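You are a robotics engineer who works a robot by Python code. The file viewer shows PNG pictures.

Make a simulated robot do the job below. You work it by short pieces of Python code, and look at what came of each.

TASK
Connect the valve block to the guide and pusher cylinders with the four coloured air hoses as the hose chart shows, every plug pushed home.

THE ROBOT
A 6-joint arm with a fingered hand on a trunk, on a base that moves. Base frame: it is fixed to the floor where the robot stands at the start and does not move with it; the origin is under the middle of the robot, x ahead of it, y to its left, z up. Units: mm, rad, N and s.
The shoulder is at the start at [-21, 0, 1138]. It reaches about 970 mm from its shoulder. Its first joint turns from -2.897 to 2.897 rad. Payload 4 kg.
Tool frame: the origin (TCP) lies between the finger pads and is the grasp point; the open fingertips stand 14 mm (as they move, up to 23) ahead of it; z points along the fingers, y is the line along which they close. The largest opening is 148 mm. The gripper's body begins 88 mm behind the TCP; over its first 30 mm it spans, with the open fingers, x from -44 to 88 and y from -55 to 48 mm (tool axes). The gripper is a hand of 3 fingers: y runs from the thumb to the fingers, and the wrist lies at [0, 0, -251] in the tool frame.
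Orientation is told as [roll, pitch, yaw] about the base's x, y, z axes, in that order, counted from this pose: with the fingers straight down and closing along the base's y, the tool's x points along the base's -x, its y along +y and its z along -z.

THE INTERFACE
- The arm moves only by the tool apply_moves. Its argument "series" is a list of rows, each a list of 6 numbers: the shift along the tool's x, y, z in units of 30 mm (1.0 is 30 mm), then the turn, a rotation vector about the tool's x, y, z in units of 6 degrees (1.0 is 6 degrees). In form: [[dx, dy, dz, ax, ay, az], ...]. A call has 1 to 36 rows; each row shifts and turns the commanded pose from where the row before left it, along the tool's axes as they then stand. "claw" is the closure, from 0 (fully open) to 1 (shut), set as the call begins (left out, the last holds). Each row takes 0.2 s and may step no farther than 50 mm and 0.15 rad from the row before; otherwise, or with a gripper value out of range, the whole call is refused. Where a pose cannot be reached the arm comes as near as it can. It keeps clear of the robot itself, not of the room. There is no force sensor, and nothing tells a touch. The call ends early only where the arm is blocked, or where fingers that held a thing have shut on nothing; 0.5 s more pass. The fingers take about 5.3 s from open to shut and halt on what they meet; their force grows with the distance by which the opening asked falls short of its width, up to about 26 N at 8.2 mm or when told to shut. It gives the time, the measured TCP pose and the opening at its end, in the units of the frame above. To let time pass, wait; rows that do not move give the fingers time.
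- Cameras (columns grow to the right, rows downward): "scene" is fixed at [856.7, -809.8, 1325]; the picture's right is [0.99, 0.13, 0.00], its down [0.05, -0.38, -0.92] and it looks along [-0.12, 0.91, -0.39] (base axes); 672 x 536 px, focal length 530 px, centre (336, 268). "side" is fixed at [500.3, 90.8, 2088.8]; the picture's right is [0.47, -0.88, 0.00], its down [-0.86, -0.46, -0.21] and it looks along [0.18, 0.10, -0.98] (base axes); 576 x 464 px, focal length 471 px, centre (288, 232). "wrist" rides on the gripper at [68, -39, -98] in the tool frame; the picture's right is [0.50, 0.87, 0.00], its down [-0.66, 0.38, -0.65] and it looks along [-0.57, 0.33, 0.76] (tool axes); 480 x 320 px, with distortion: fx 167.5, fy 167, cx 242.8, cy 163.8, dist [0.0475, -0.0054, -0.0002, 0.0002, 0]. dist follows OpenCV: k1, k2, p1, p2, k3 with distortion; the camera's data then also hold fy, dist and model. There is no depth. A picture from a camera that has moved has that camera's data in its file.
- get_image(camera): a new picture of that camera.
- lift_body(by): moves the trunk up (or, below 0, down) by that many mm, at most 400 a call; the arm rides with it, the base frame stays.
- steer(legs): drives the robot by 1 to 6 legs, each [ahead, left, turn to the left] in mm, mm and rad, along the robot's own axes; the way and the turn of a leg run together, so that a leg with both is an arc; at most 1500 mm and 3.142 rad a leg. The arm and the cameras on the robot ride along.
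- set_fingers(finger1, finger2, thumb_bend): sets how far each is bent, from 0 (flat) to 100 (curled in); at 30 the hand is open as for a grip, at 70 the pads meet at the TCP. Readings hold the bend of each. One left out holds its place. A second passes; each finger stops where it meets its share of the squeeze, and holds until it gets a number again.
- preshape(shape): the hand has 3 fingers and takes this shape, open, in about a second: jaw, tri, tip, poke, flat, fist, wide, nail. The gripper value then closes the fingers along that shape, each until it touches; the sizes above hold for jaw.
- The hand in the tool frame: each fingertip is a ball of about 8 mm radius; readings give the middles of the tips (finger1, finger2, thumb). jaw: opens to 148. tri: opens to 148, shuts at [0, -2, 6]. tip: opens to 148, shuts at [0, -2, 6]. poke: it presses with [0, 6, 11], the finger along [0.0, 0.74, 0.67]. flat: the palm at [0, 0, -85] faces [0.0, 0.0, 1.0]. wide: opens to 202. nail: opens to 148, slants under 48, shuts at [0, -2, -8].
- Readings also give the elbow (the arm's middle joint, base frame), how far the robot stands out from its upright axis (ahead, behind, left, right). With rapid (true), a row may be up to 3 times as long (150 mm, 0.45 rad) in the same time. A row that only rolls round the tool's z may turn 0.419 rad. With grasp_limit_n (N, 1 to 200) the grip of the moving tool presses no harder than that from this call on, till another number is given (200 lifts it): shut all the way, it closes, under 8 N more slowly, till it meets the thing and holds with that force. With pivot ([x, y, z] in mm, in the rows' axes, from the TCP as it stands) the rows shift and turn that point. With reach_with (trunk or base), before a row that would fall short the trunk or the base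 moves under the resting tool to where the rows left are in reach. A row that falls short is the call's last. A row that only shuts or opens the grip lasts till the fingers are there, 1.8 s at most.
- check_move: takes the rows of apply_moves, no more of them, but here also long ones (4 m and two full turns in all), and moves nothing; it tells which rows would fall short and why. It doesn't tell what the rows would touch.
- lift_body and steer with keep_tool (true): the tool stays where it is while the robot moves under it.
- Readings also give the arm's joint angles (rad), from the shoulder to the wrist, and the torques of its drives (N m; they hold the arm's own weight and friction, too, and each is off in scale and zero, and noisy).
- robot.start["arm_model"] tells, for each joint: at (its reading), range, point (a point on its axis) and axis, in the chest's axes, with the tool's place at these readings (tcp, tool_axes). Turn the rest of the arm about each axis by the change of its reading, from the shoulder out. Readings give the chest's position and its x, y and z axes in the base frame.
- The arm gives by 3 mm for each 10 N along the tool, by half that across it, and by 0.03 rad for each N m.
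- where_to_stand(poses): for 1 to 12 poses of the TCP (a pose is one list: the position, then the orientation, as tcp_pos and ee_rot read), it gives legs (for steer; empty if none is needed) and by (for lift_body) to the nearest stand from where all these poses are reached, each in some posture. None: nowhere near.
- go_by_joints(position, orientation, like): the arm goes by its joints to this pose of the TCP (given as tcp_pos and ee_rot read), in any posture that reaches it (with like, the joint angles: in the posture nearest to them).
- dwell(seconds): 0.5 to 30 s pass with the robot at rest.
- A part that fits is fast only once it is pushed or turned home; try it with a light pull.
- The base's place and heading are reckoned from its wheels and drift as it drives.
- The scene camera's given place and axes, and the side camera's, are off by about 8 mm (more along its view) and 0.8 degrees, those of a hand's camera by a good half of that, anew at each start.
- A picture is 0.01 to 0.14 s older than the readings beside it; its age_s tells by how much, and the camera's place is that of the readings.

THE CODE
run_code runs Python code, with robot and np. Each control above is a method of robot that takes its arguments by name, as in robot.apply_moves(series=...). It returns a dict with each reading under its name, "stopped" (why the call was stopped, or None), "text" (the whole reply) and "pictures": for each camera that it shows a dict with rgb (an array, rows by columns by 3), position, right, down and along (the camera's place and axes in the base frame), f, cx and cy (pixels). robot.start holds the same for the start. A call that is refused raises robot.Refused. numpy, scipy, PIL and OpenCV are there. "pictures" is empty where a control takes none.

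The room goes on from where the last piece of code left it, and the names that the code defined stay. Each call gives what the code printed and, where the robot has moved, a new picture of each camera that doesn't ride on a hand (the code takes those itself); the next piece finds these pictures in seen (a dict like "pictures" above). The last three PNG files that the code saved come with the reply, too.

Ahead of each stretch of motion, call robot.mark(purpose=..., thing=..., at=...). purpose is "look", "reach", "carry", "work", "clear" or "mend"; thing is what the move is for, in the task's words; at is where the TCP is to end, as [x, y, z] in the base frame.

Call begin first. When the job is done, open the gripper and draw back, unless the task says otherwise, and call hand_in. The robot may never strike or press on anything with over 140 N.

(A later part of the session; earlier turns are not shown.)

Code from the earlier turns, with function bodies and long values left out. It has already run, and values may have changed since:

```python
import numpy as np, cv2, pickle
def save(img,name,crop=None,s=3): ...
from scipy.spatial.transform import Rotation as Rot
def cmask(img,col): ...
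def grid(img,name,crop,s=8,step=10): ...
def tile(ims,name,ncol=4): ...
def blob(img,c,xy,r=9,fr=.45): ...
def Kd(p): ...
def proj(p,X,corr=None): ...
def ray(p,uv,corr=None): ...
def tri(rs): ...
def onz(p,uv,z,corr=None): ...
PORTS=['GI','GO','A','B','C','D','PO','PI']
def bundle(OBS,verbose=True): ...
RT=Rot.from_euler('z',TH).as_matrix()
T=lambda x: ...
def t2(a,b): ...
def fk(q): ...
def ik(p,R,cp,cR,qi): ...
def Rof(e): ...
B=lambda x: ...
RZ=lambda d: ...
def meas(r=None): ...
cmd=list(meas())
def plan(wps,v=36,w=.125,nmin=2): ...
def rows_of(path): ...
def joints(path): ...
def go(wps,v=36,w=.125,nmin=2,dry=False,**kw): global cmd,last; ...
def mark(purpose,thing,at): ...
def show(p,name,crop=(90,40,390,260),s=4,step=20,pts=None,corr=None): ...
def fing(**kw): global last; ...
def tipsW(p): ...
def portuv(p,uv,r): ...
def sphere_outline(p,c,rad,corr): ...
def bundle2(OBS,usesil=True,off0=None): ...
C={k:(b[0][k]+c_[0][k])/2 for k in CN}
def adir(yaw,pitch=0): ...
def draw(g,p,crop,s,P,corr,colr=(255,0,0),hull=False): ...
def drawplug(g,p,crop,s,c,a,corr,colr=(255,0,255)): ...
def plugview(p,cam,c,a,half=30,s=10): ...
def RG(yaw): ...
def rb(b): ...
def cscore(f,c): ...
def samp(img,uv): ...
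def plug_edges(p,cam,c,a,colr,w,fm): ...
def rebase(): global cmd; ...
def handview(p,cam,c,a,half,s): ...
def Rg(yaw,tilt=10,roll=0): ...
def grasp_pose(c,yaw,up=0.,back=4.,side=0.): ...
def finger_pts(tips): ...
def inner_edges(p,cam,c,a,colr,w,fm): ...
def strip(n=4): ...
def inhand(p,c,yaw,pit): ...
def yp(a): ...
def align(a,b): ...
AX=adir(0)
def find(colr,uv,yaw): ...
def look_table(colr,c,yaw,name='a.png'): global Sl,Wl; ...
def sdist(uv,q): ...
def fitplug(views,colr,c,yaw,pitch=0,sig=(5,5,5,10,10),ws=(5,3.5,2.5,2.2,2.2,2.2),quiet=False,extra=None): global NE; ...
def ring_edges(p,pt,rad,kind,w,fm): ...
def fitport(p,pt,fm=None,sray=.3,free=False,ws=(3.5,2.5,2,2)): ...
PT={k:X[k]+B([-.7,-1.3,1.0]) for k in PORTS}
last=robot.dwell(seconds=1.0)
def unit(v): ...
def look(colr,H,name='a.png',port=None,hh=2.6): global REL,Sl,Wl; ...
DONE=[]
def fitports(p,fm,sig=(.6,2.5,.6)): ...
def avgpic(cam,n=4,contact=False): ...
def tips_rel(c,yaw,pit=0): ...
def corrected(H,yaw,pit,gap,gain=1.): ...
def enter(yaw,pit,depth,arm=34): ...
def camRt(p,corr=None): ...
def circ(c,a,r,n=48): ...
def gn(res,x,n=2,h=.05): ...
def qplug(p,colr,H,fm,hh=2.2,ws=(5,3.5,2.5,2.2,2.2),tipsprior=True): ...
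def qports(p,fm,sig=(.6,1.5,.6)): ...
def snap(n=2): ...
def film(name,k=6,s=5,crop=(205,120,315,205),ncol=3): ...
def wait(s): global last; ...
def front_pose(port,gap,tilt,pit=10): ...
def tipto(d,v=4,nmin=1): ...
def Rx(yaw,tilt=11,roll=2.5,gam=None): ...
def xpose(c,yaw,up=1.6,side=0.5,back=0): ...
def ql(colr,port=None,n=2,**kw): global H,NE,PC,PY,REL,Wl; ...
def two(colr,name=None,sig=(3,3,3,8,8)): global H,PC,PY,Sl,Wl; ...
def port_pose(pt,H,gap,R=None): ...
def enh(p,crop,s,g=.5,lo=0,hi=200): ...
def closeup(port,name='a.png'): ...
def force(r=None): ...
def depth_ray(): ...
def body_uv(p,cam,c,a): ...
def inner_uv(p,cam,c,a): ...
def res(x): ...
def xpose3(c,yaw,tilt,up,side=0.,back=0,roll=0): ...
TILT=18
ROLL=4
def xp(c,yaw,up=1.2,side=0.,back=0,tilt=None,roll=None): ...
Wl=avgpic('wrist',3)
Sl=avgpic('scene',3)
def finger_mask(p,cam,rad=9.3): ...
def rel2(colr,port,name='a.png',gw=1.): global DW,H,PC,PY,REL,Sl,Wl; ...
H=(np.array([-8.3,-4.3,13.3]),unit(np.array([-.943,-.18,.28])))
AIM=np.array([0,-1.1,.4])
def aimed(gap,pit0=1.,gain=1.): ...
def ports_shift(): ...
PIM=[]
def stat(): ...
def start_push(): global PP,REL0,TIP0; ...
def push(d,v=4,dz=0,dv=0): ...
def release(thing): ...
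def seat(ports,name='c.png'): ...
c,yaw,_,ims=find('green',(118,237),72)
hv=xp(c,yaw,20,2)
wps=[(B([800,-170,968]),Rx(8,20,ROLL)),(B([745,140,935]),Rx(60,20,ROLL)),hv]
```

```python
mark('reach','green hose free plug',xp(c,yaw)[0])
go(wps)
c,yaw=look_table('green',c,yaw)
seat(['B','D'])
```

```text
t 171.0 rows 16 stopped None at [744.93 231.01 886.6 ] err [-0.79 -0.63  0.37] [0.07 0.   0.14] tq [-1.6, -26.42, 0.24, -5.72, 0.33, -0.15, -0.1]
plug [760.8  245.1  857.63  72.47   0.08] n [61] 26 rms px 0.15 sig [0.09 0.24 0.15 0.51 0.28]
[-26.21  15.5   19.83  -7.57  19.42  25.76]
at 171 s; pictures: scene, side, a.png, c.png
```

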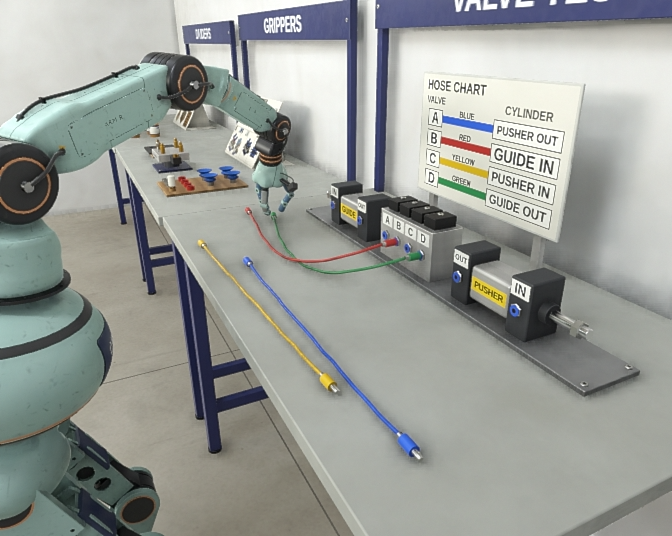

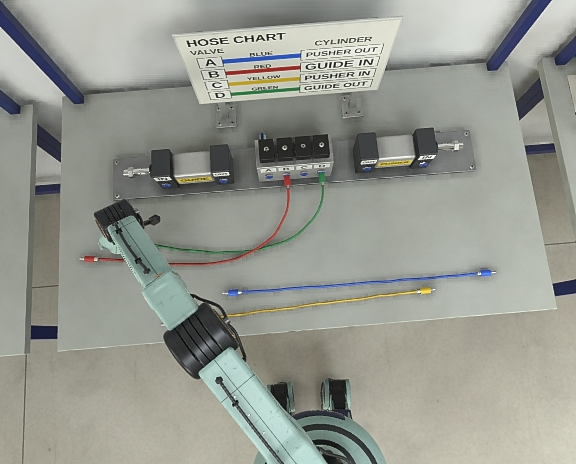

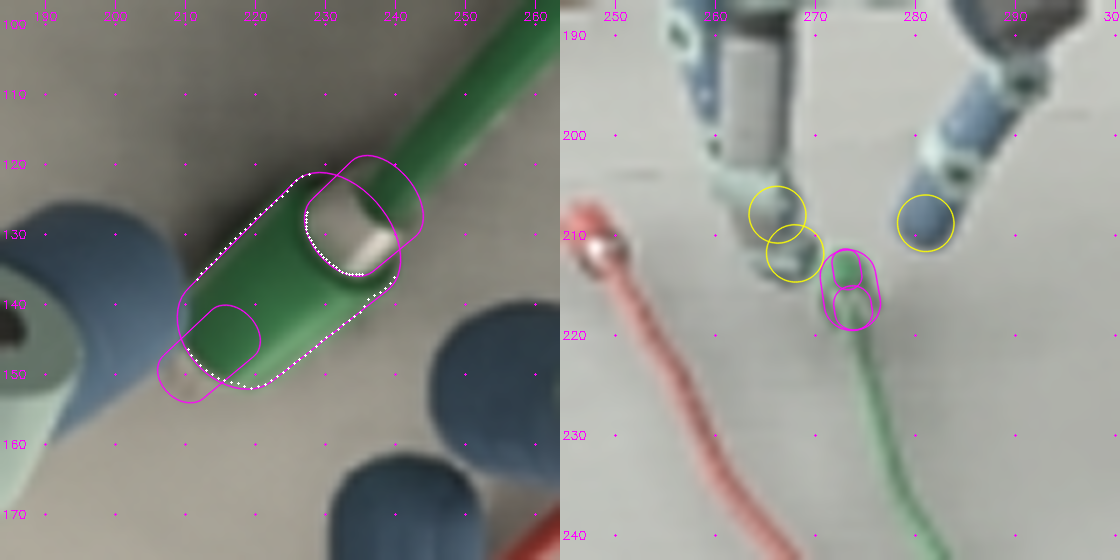

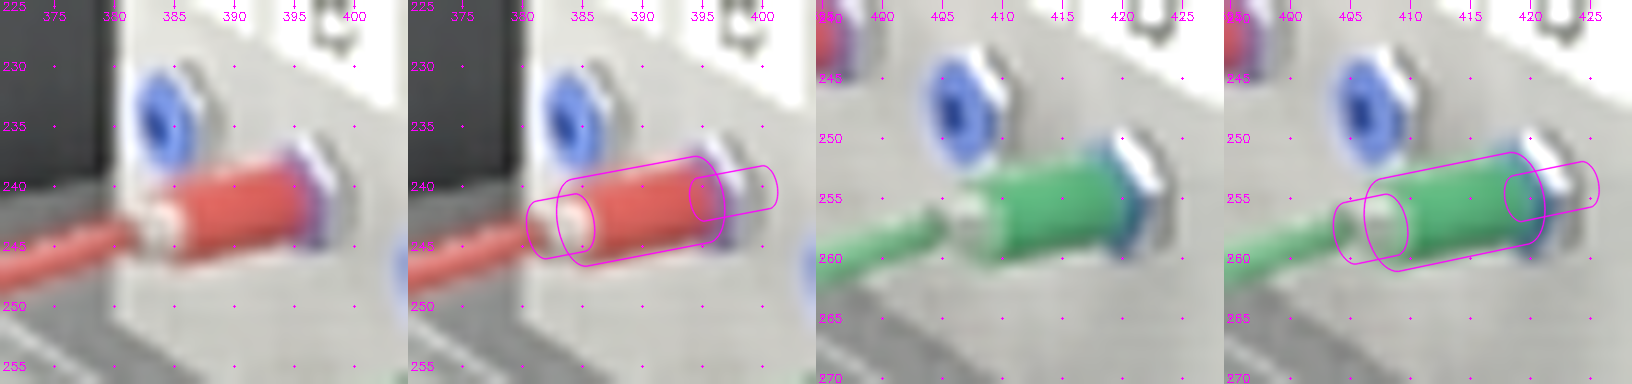

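```python
H0=(np.array([-7.5,-4.4,12.3]),unit(np.array([-.938,-.2,.283])))
def grip(colr,c,yaw,up=1.3,side=.8,back=.3):
    global Wl,Sl,H
    go([xp(c,yaw,up,side,back)],v=9)
    fing(finger1=72,finger2=72,thumb_bend=68)
    Wl=avgpic('wrist',3);Sl=avgpic('scene',3);P,R=Wl['tool']
    c2,y2,pit,ims=fitplug([(Wl,'wrist')],colr,P+R@H0[0],yaw,0,(3,3,1,10,2));print(tips_rel(c2,y2,pit).round(1).tolist())
    H=inhand(Wl,c2,y2,pit);print(H)
    tile(ims+[handview(Sl,'scene',c2,adir(y2,pit),28,10)],'a.png',2)
grip('green',c,yaw,1.3,.8,-.6)
```

```text
t 172.1 rows 4 stopped None at [749.45 234.26 868.9 ] err [ 1.09 -0.13  1.37] [ 0.07  0.   -0.18] tq [-2.09, -27.83, 0.19, -5.4, 0.21, -0.37, -0.04]
t 173.4 bend [70.0, 69.0, 68.0] tips [[5.2, 9.0, 5.6], [-7.6, 7.5, 5.7], [-0.3, -15.1, 7.9]] w 9.6 stopped None err [0.59 0.19 1.07]
plug [755.74 246.4  856.86  59.14   0.83] n [19] 26 rms px 0.32 sig [0.73 1.87 1.4  2.26 1.85]
[[-19.8, 7.6, 5.0], [-7.9, 10.6, 8.8], [-5.4, -12.6, 3.9]]
(array([-8.24, -5.5 , 14.75]), array([-0.89, -0.37,  0.27]))
at 173 s; pictures: scene, side, a.png
```

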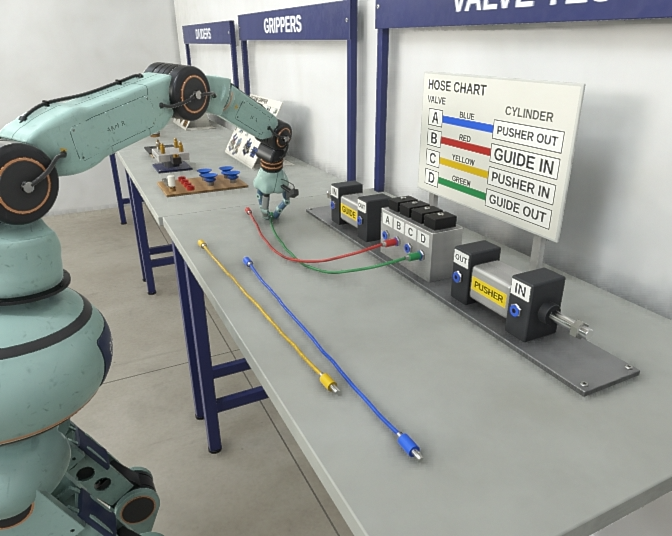

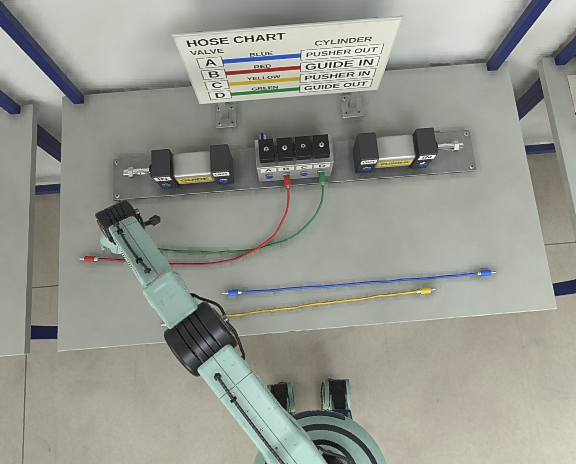

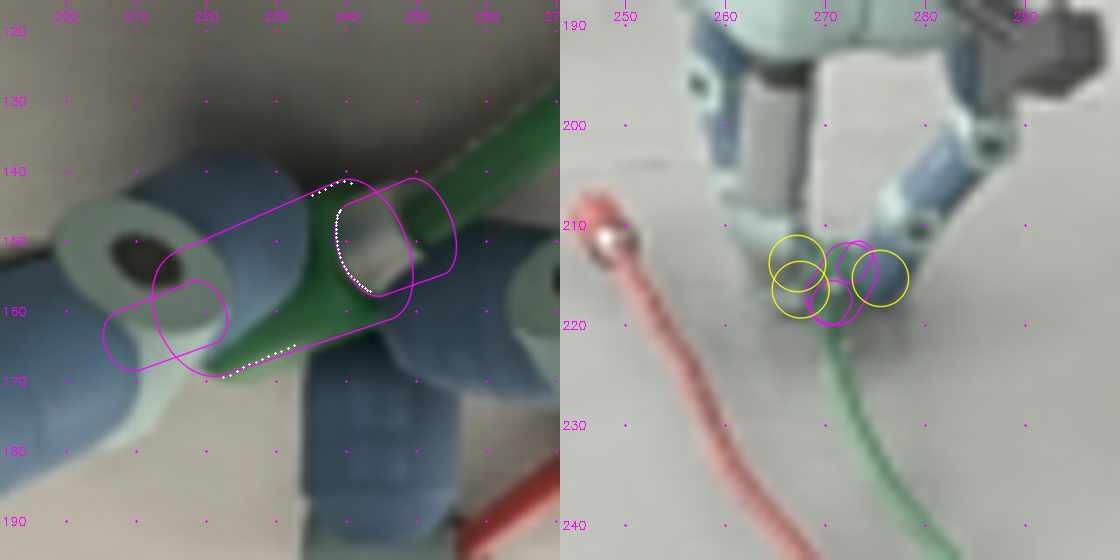

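```python
H=(np.array([-7.3,-4.6,12.6]),unit(np.array([-.92,-.29,.28])))
pp=port_pose(PT['GO'],H,7,Rx(0,TILT,ROLL))
mark('carry','green hose plug to GUIDE OUT',pp[0])
def held(u,v,z,yaw):
    R=RT@RZ(yaw)@RT.T@pp[1];return B([u,v,z])-R@H[0],R
p0,R0=cmd
go([(p0+B([2,-3,25]),R0),held(780,170,920,48),held(805,55,922,24),held(818,-45,916,2)],v=26,w=.11)
TQ0=np.array(last['joint torques'])
rel2('green','GO')
```

```text
t 176.9 rows 15 stopped None at [804.14 -44.34 926.2 ] err [-2.3  -0.01  0.24] [-0.18 -0.13 -0.18] tq [-0.55, -23.2, 0.28, -5.07, 0.0, -0.29, 0.02]
plug [816.16 -44.78 916.2    2.58   0.67] n [21, 0] 22 rms px 0.17 sig [0.94 0.67 0.74 1.08 1.09]
REL [-32.26   9.07   3.8 ] shift [0. 0. 0.] 0 H [-6.56 -4.83 12.42] [-92.21 -27.61  27.11] [[-16.5, 9.6, 3.5], [-3.6, 9.9, 6.1], [-4.2, -11.9, 2.3]] knuckle u 819.4 tilt 16.1
at 177 s; pictures: scene, side, a.png
```

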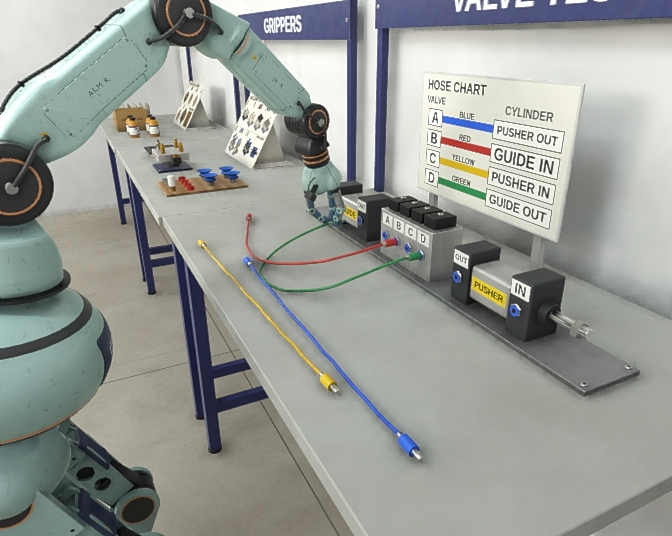

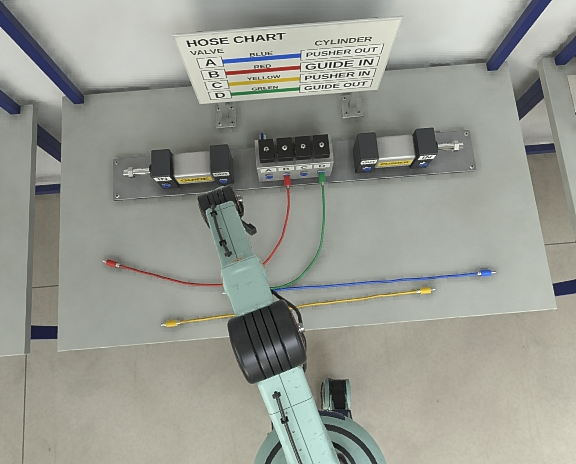

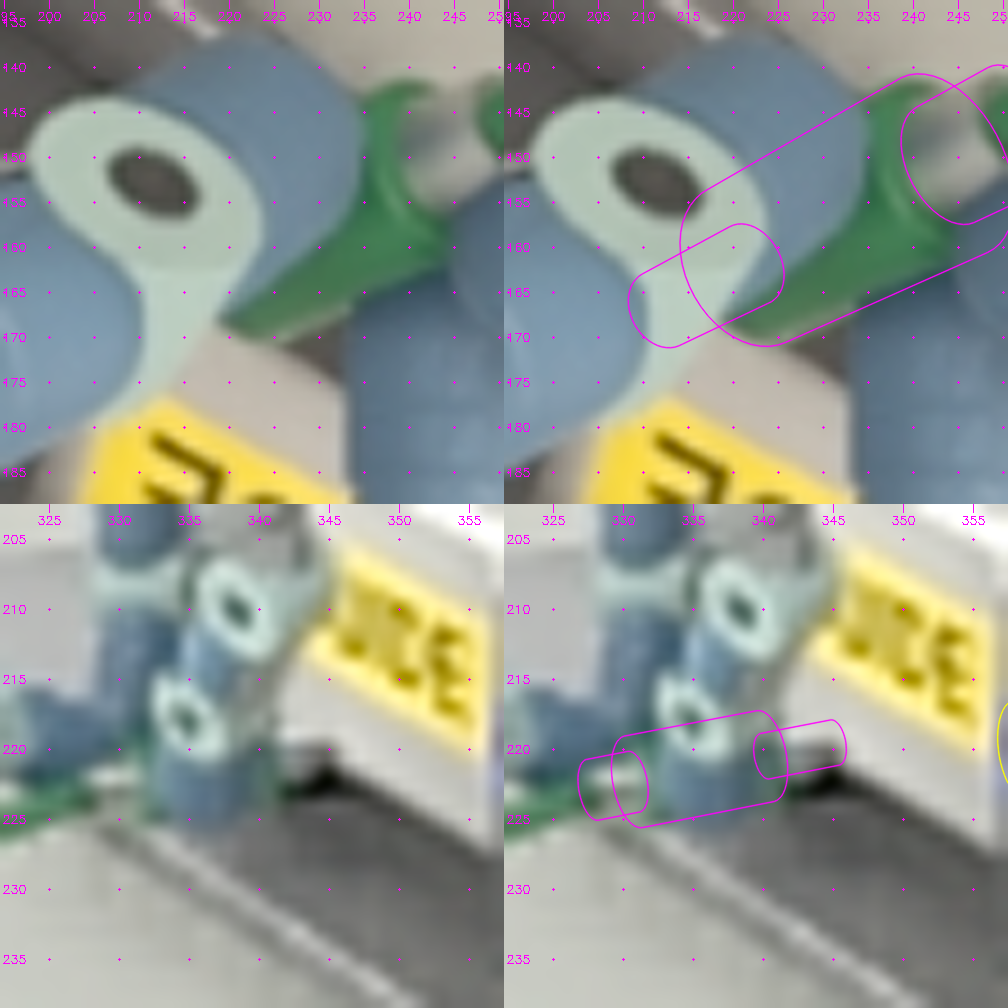

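```python
def qports(p,fm,sig=(.8,1.5,.8),zmax=240):
    global KS
    ks=[];R,t=camRt(p,C['wrist'])
    for k in PORTS:
        z=(PT[k]-t)@R[:,2]
        if k in DONE or z<20 or z>zmax:continue
        u,v=proj(p,PT[k],C['wrist'])
        if 10<u<470 and 10<v<310:ks.append(k)
    x=np.zeros(3);n=0
    for w in(3.5,2.2,2):
        Es=[(k,rad,ring_edges(p,PT[k]+B(x),rad,kind,w if kind=='o' else min(w,3),fm)) for k in ks for rad,kind in((8.9,'o'),(4.2,'i'))]
        def res(x):return np.concatenate([x/sig]+[sdist(proj(p,circ(PT[k]+B(x),AX,rad,72),C['wrist']),E) for k,rad,E in Es if len(E)])
        x,r=gn(res,x,1);n=[(k,len(E)) for k,_,E in Es]
    return B(x),n
go([aimed(6,1.5)],v=9)
rel2('green','GO')
show(Wl,'b.png',(0,0,480,320),2,40,pts=[PT[k] for k in('GI','GO','A')],corr=C['wrist'])
```

```text
t 178.4 rows 5 stopped None at [832.72 -53.82 923.8 ] err [ 0.12 -1.03  1.79] [ 0.09 -0.   -0.22] tq [-0.51, -23.27, 0.27, -5.34, -0.04, -0.53, -0.06]
plug [843.09 -55.44 913.5   -2.27   2.17] n [20, 0] 23 rms px 0.15 sig [0.89 0.59 0.66 1.37 1.29]
REL [-5.34 -3.87  1.8 ] shift [ 0.56  0.08 -0.34] [('GI', 21), ('GI', 24), ('GO', 0), ('GO', 0), ('A', 21), ('A', 42)] H [-6.93 -5.21 12.85] [-91.54 -31.36  25.25] [[-17.4, 9.1, 4.1], [-4.4, 9.9, 6.6], [-4.2, -11.9, 2.6]] knuckle u 846.9 tilt 17.0
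at 178 s; pictures: scene, side, a.png, b.png
```

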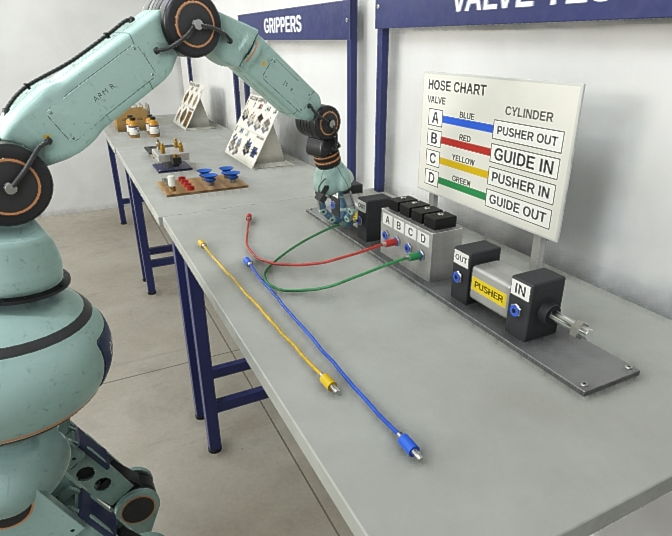

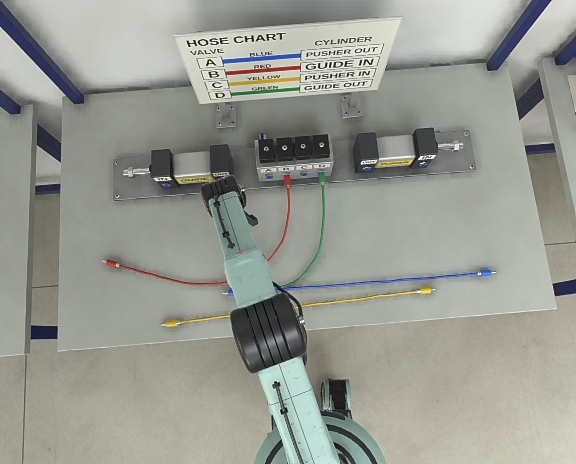

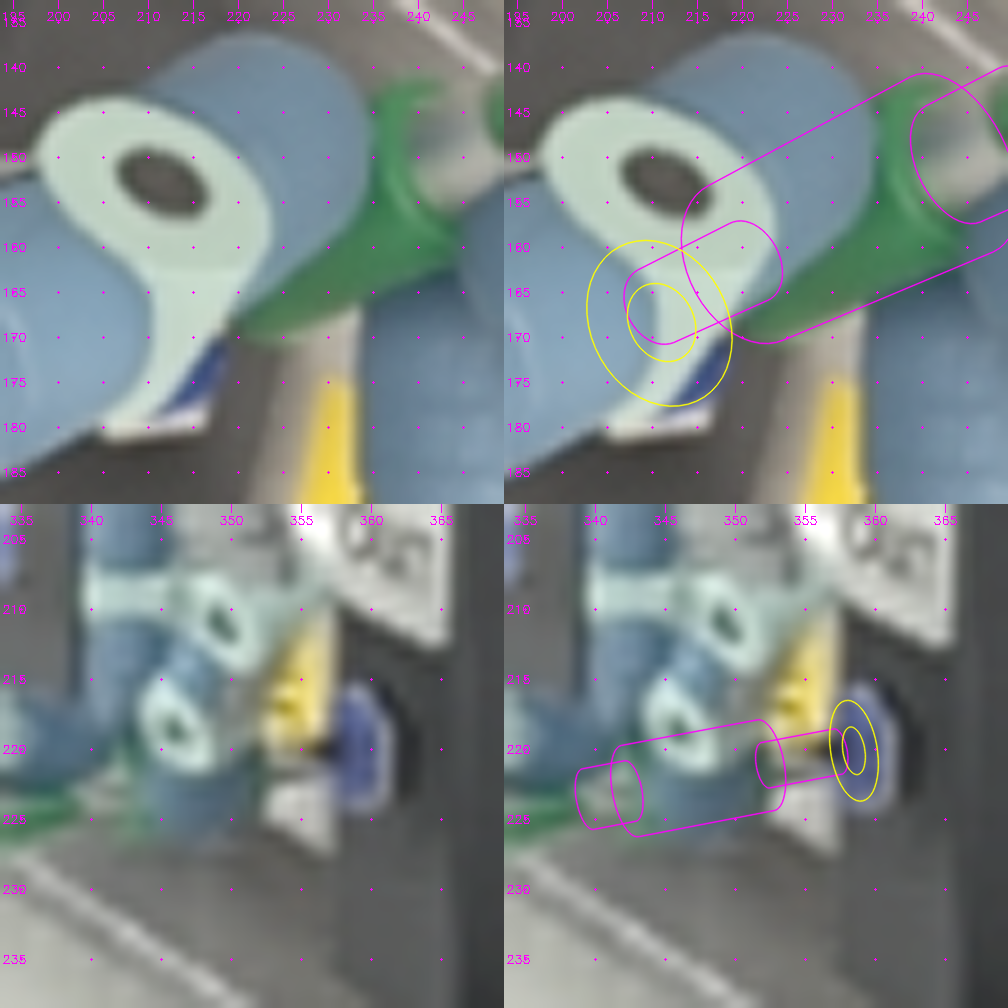

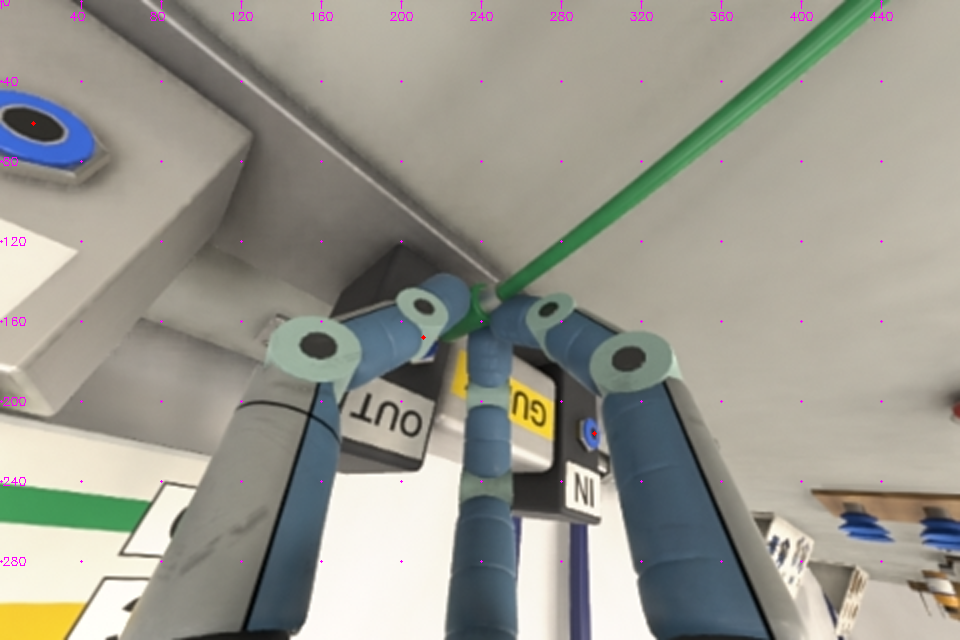

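```python
mark('work','push green hose plug into GUIDE OUT',aimed(-15)[0])
go([aimed(1.8,1.5,.6)],v=4)
TQ0=np.array(last['joint torques'])
rel2('green','GO','b.png')
if abs(REL[1]-AIM[1])<1.6 and abs(REL[2]-AIM[2])<1.6:
    start_push()
    F,d=push(5)
    if F<8:F,d=push(21)
    tile(PIM,'a.png',2)
```

```text
t 179.4 rows 3 stopped None at [836.54 -50.34 921.  ] err [0.4  0.59 0.12] [ 0.07 -0.34 -0.15] tq [-1.31, -24.49, 0.01, -5.12, -0.13, -0.5, 0.01]
plug [848.15 -52.42 911.41  -1.23   2.51] n [19, 0] 23 rms px 0.14 sig [0.89 0.62 0.67 1.37 1.29]
REL [-0.28 -0.36 -0.13] shift [-0.12  0.82 -0.38] [('GI', 24), ('GI', 23), ('GO', 0), ('GO', 0)] H [-7.06 -5.23 12.91] [-91.56 -31.87  24.53] [[-17.5, 9.0, 4.2], [-4.6, 9.9, 6.6], [-4.3, -12.0, 2.6]] knuckle u 850.5 tilt 16.8
t 180.5 rows 3 stopped None at [841.52 -51.69 922.8 ] err [-0.01  0.39  0.88] [ 0.05  0.09 -0.08] tq [-0.69, -24.93, 0.28, -5.95, -0.1, -1.02, 0.0]
   F [ 2.2  0.1 -0.1] tip [ 4.5 -1.3  0.9] knuckle 856.4 [70.0, 68.0, 68.0]
t 182.1 rows 6 stopped None at [851.51 -49.74 925.  ] err [-6.01  2.34  3.08] [-0.01  0.44 -0.07] tq [5.6, -23.63, 0.26, -8.13, -1.72, -4.13, -0.23]
   F [18.3 -5.1 -8.4] tip [14.5  0.7  2.8] knuckle 866.6 [68.0, 71.0, 66.0]
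at 182 s; pictures: scene, side, b.png, a.png
```

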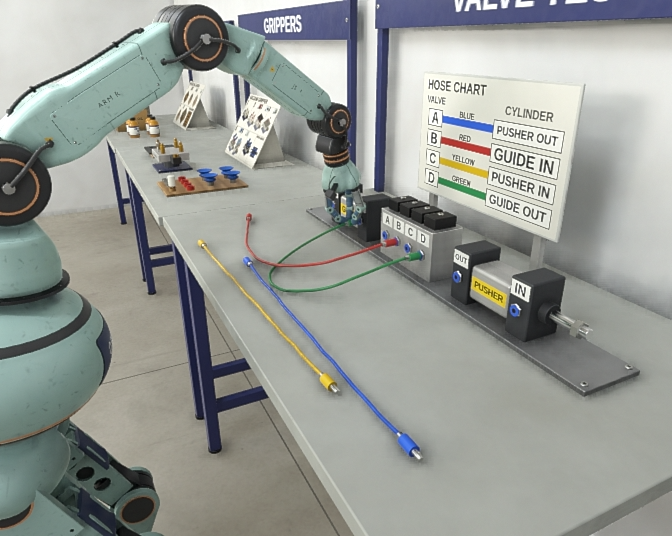

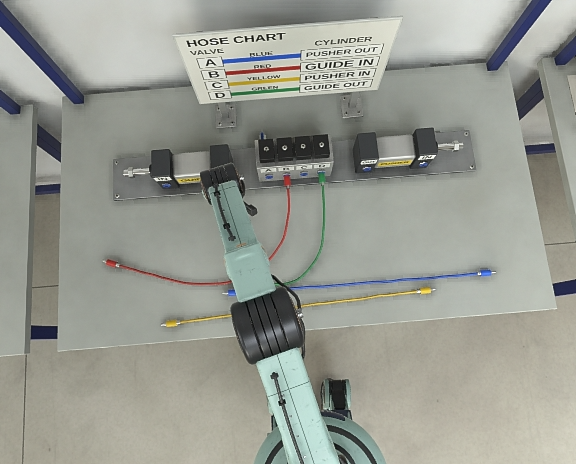

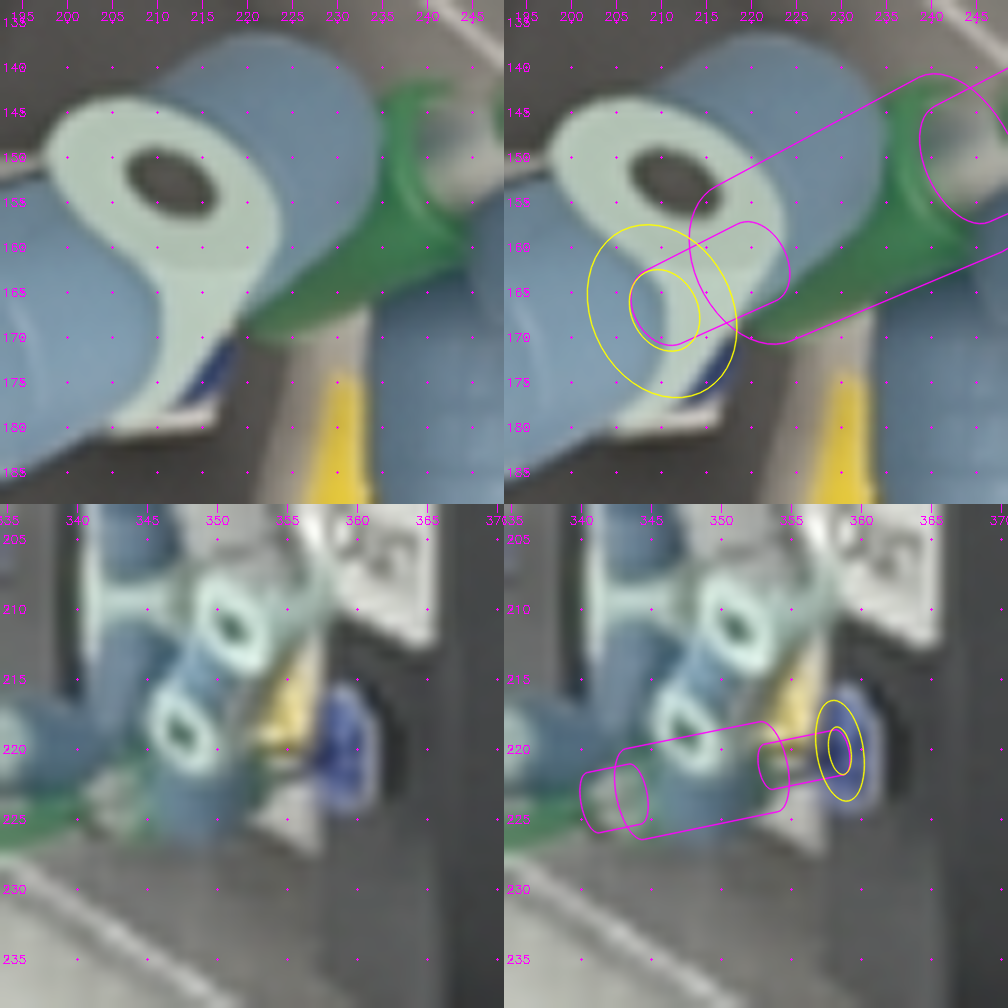

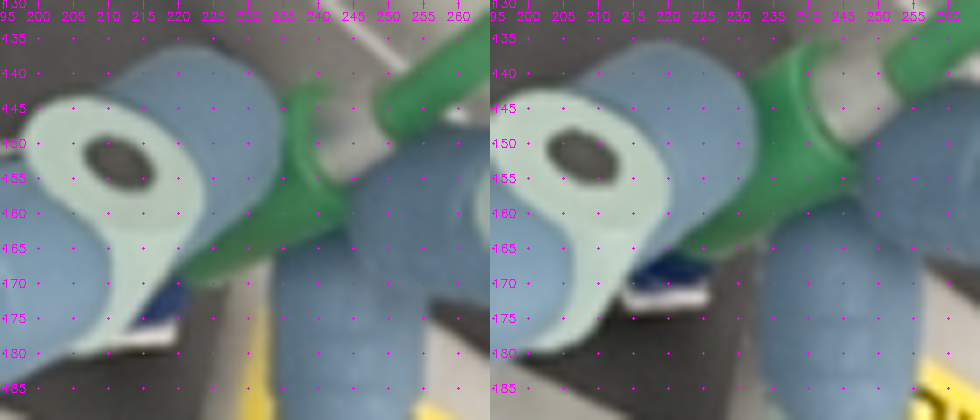

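```python
F,d=push(26,dz=-1.5,dv=-1)
tile(PIM[-2:],'a.png',2)
```

```text
t 183.0 rows 3 stopped None at [853.18 -50.47 924.8 ] err [-9.34  2.61  4.38] [ 0.03  0.51 -0.05] tq [6.1, -24.02, 0.39, -9.7, -2.04, -6.28, -0.18]
   F [ 27.5  -3.7 -12.3] tip [16.1 -0.   2.6] knuckle 867.0 [66.0, 71.0, 67.0]
at 183 s; pictures: scene, side, a.png
```

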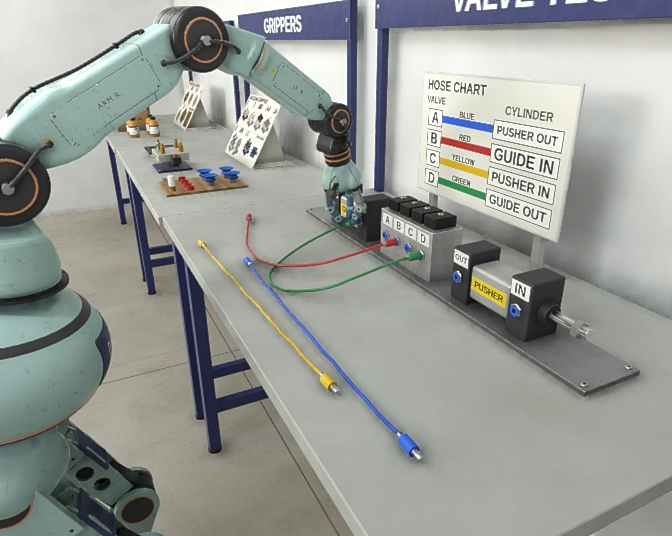

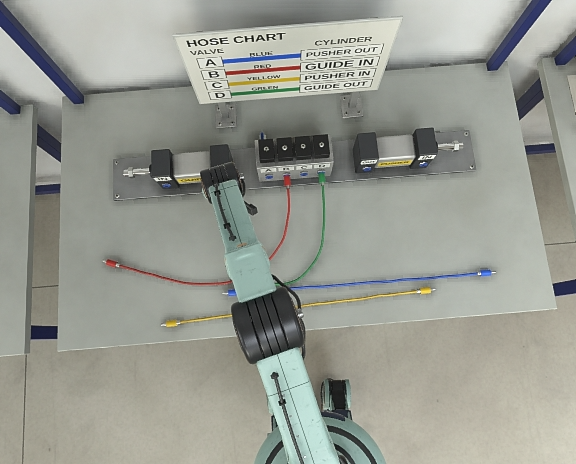

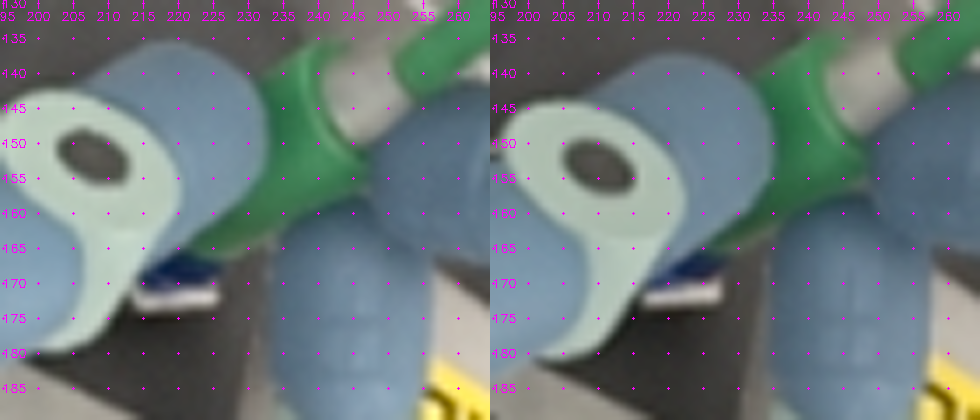

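```python
F,d=push(25.5,v=3,dz=3,dv=.5)
S=avgpic('scene',4);u,v=proj(S,PT['GO'],C['scene']).round().astype(int);crop=(u-24,v-15,u+11,v+15);g=enh(S,crop,14,.65,10,200);g2=g.copy();drawplug(g2,S,crop,14,PT['GO']-AX*13,AX,C['scene'])
tile(PIM[-2:]+[g,g2],'a.png',2)
```

```text
t 184.1 rows 4 stopped None at [855.81 -49.92 929.  ] err [-6.21  1.66  4.08] [ 0.1   0.29 -0.22] tq [5.3, -22.65, 0.3, -7.15, -1.84, -3.4, -0.26]
   F [15.6 -5.7 -8.1] tip [18.8  0.4  6.9] knuckle 870.8 [64.0, 73.0, 68.0]
at 184 s; pictures: scene, side, a.png
```

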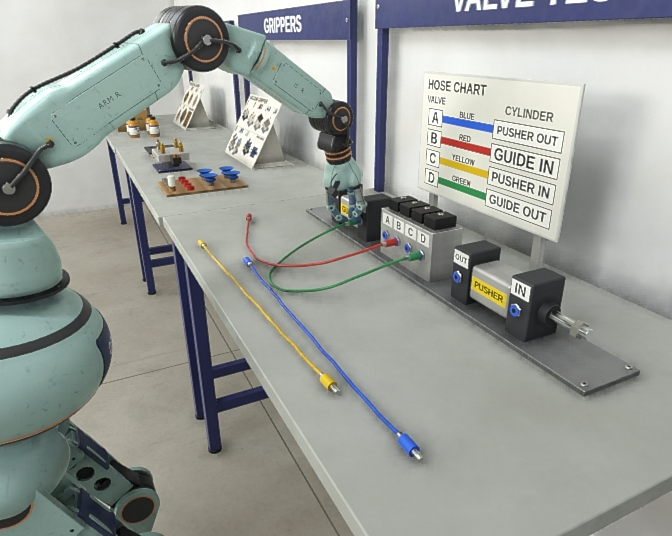

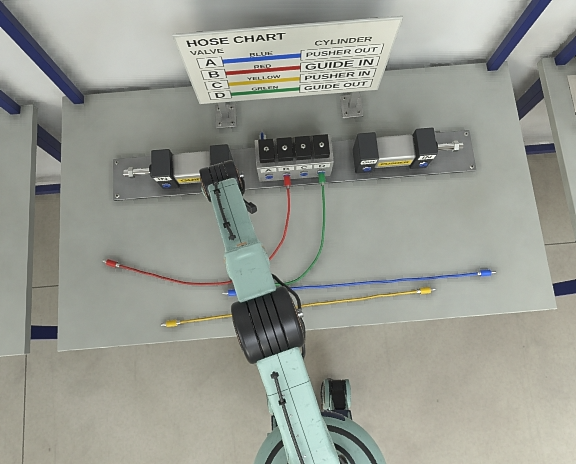

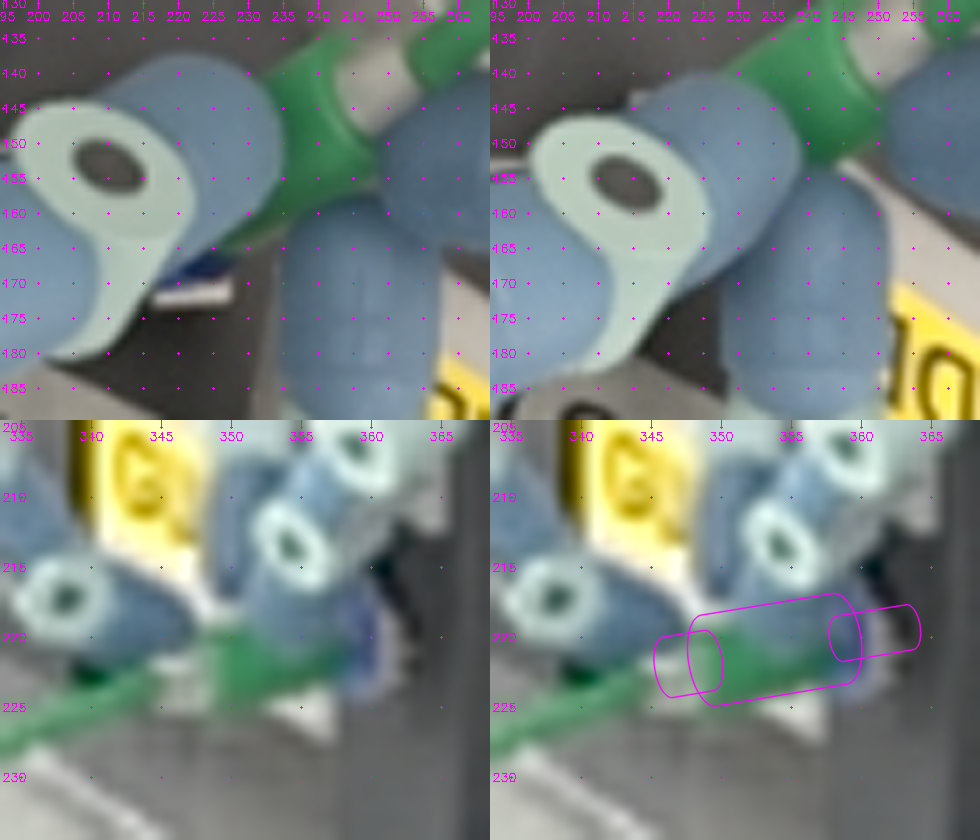

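```python
p1=PT['GO']+(B([846.06,-303.74,917.02])-PT['D']);R1=Rx(0,24,0)
mark('mend','green hose plug in GUIDE OUT',p1)
go([(p1+B([1,-1,11]),Rot.from_matrix([cmd[1],R1]).mean().as_matrix())],v=6)
fing(finger1=68,finger2=68,thumb_bend=57)
Wl=avgpic('wrist',3);Sl=avgpic('scene',4)
c,yaw,pit,ims=fitplug([(Wl,'wrist'),(Sl,'scene')],'green',PT['GO']-AX*16,0,3,(4,1,1,3,3));print(T(c-PT['GO']));tile(ims,'a.png',2)
```

```text
t 185.6 rows 5 stopped None at [846.48 -45.01 930.6 ] err [-0.47  1.09  2.58] [0.   0.11 0.04] tq [0.46, -21.46, 0.19, -5.52, -0.49, -0.97, -0.01]
t 186.7 bend [67.0, 68.0, 56.0] tips [[11.8, 8.2, 6.3], [-9.8, 6.4, 6.1], [-0.3, -33.9, 6.1]] w 28.0 stopped None err [1.06 1.41 0.78]
plug [859.35 -50.5  911.05  -0.04   4.01] n [77, 6] 26 rms px 0.25 sig [0.71 0.35 0.51 0.5  0.68]
[-16.04   2.13  -1.68]
at 187 s; pictures: scene, side, a.png
```

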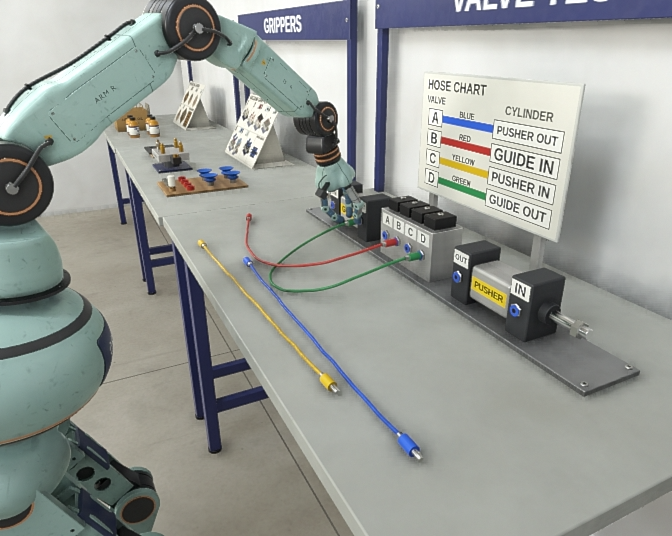

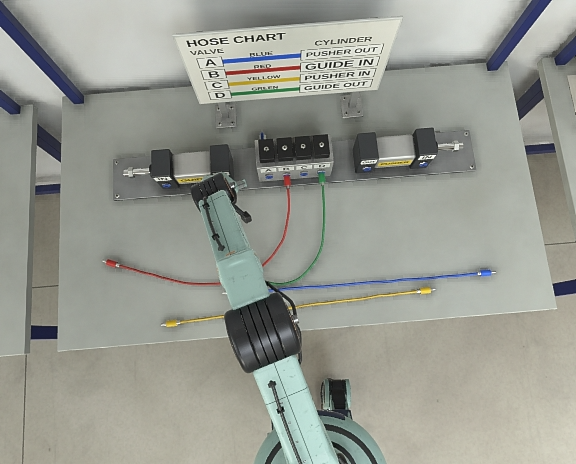

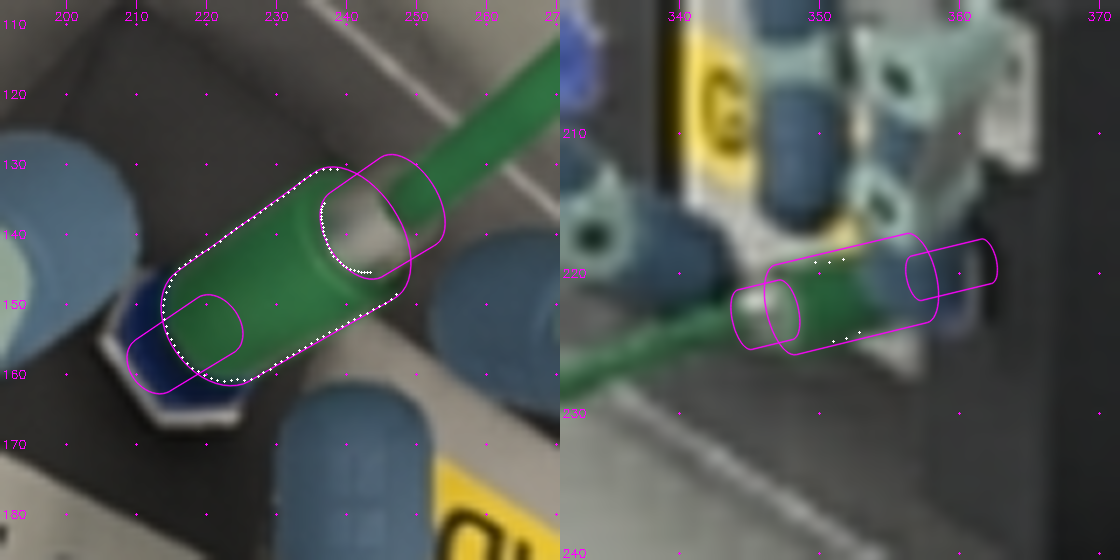

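```python
p1=p1+B([-.6,.5,-.3])
go([(p1,R1)],v=6)
TQ0=np.array(last['joint torques'])
fing(finger1=72,finger2=72,thumb_bend=68)
Wl=snap();H=inhand(Wl,c,0,2);PP=(p1,R1);P,R=meas();TIP0=P+R@(H[0]+27*H[1]);REL0=np.array([11.,0,0]);PIM.clear();stat()
mark('work','press green hose plug home in GUIDE OUT',p1+B([6,0,0]))
F,d=push(13,dv=-1,dz=.8)
tile(PIM,'a.png',2)
```

```text
t 188.0 rows 4 stopped None at [845.36 -44.52 918.  ] err [0.02 0.08 1.28] [-0.09  0.07 -0.01] tq [-0.82, -23.47, 0.22, -5.42, -0.16, -0.28, -0.05]
t 189.1 bend [70.0, 70.0, 67.0] tips [[5.7, 5.5, 5.5], [-6.1, 6.0, 6.3], [0.0, -17.2, 9.2]] w 10.3 stopped None err [-0.88 -1.48  1.48]
   F [ 0.4  4.2 -2.8] tip [11.  0.  0.] knuckle 856.4 [70.0, 70.0, 67.0]
t 190.5 rows 6 stopped None at [852.32 -46.68 918.4 ] err [-6.03 -1.08  0.88] [-0.26  0.44 -0.34] tq [-0.24, -26.78, 0.21, -10.23, -1.01, -4.71, -0.33]
   F [19.5  4.4 -5.4] tip [18.8 -0.7 -0.1] knuckle 865.8 [70.0, 71.0, 66.0]
at 190 s; pictures: scene, side, a.png
```

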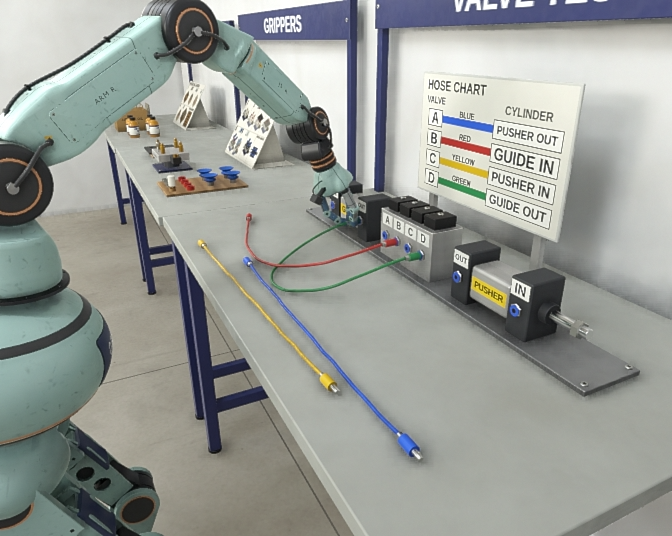

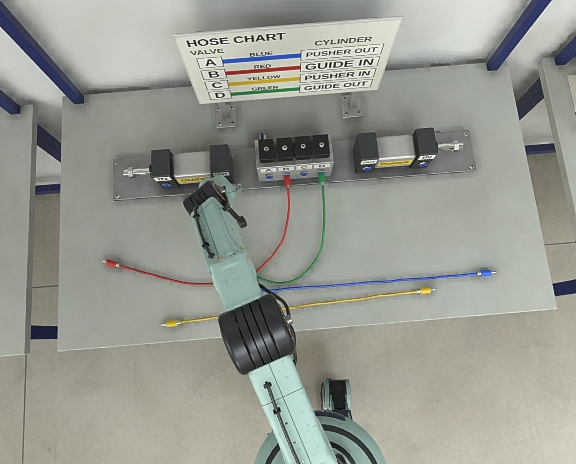

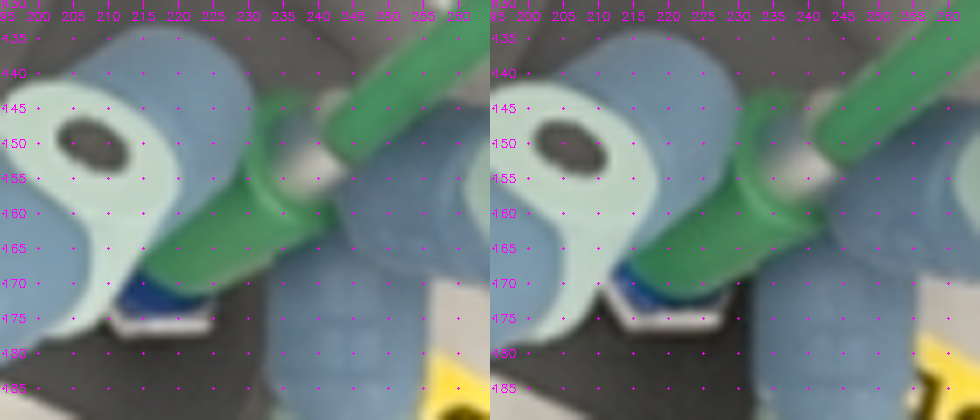

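```python
F,d=push(15,dv=-1.5,dz=1)
mark('work','light pull on green hose plug in GUIDE OUT',p1+B([2,-1,1]))
F,d=push(2,v=6,dv=-1.5,dz=1)
tile(PIM,'a.png',2)
```

```text
t 191.0 rows 2 stopped None at [852.37 -46.95 918.4 ] err [-7.97 -0.85  0.68] [-0.28  0.56 -0.57] tq [2.8, -28.33, 0.21, -11.04, -1.68, -5.33, -0.36]
   F [24.1  1.3 -5.8] tip [18.8 -1.1 -0.2] knuckle 865.3 [70.0, 71.0, 66.0]
t 192.1 rows 4 stopped None at [850.26 -45.81 918.1 ] err [2.91 0.29 0.38] [-0.09 -0.22 -0.26] tq [-2.35, -22.11, 0.3, -2.89, 0.3, 1.27, 0.02]
   F [-8.1 -0.1  1.4] tip [16.8  0.3  0. ] knuckle 863.7 [71.0, 70.0, 66.0]
at 192 s; pictures: scene, side, a.png
```

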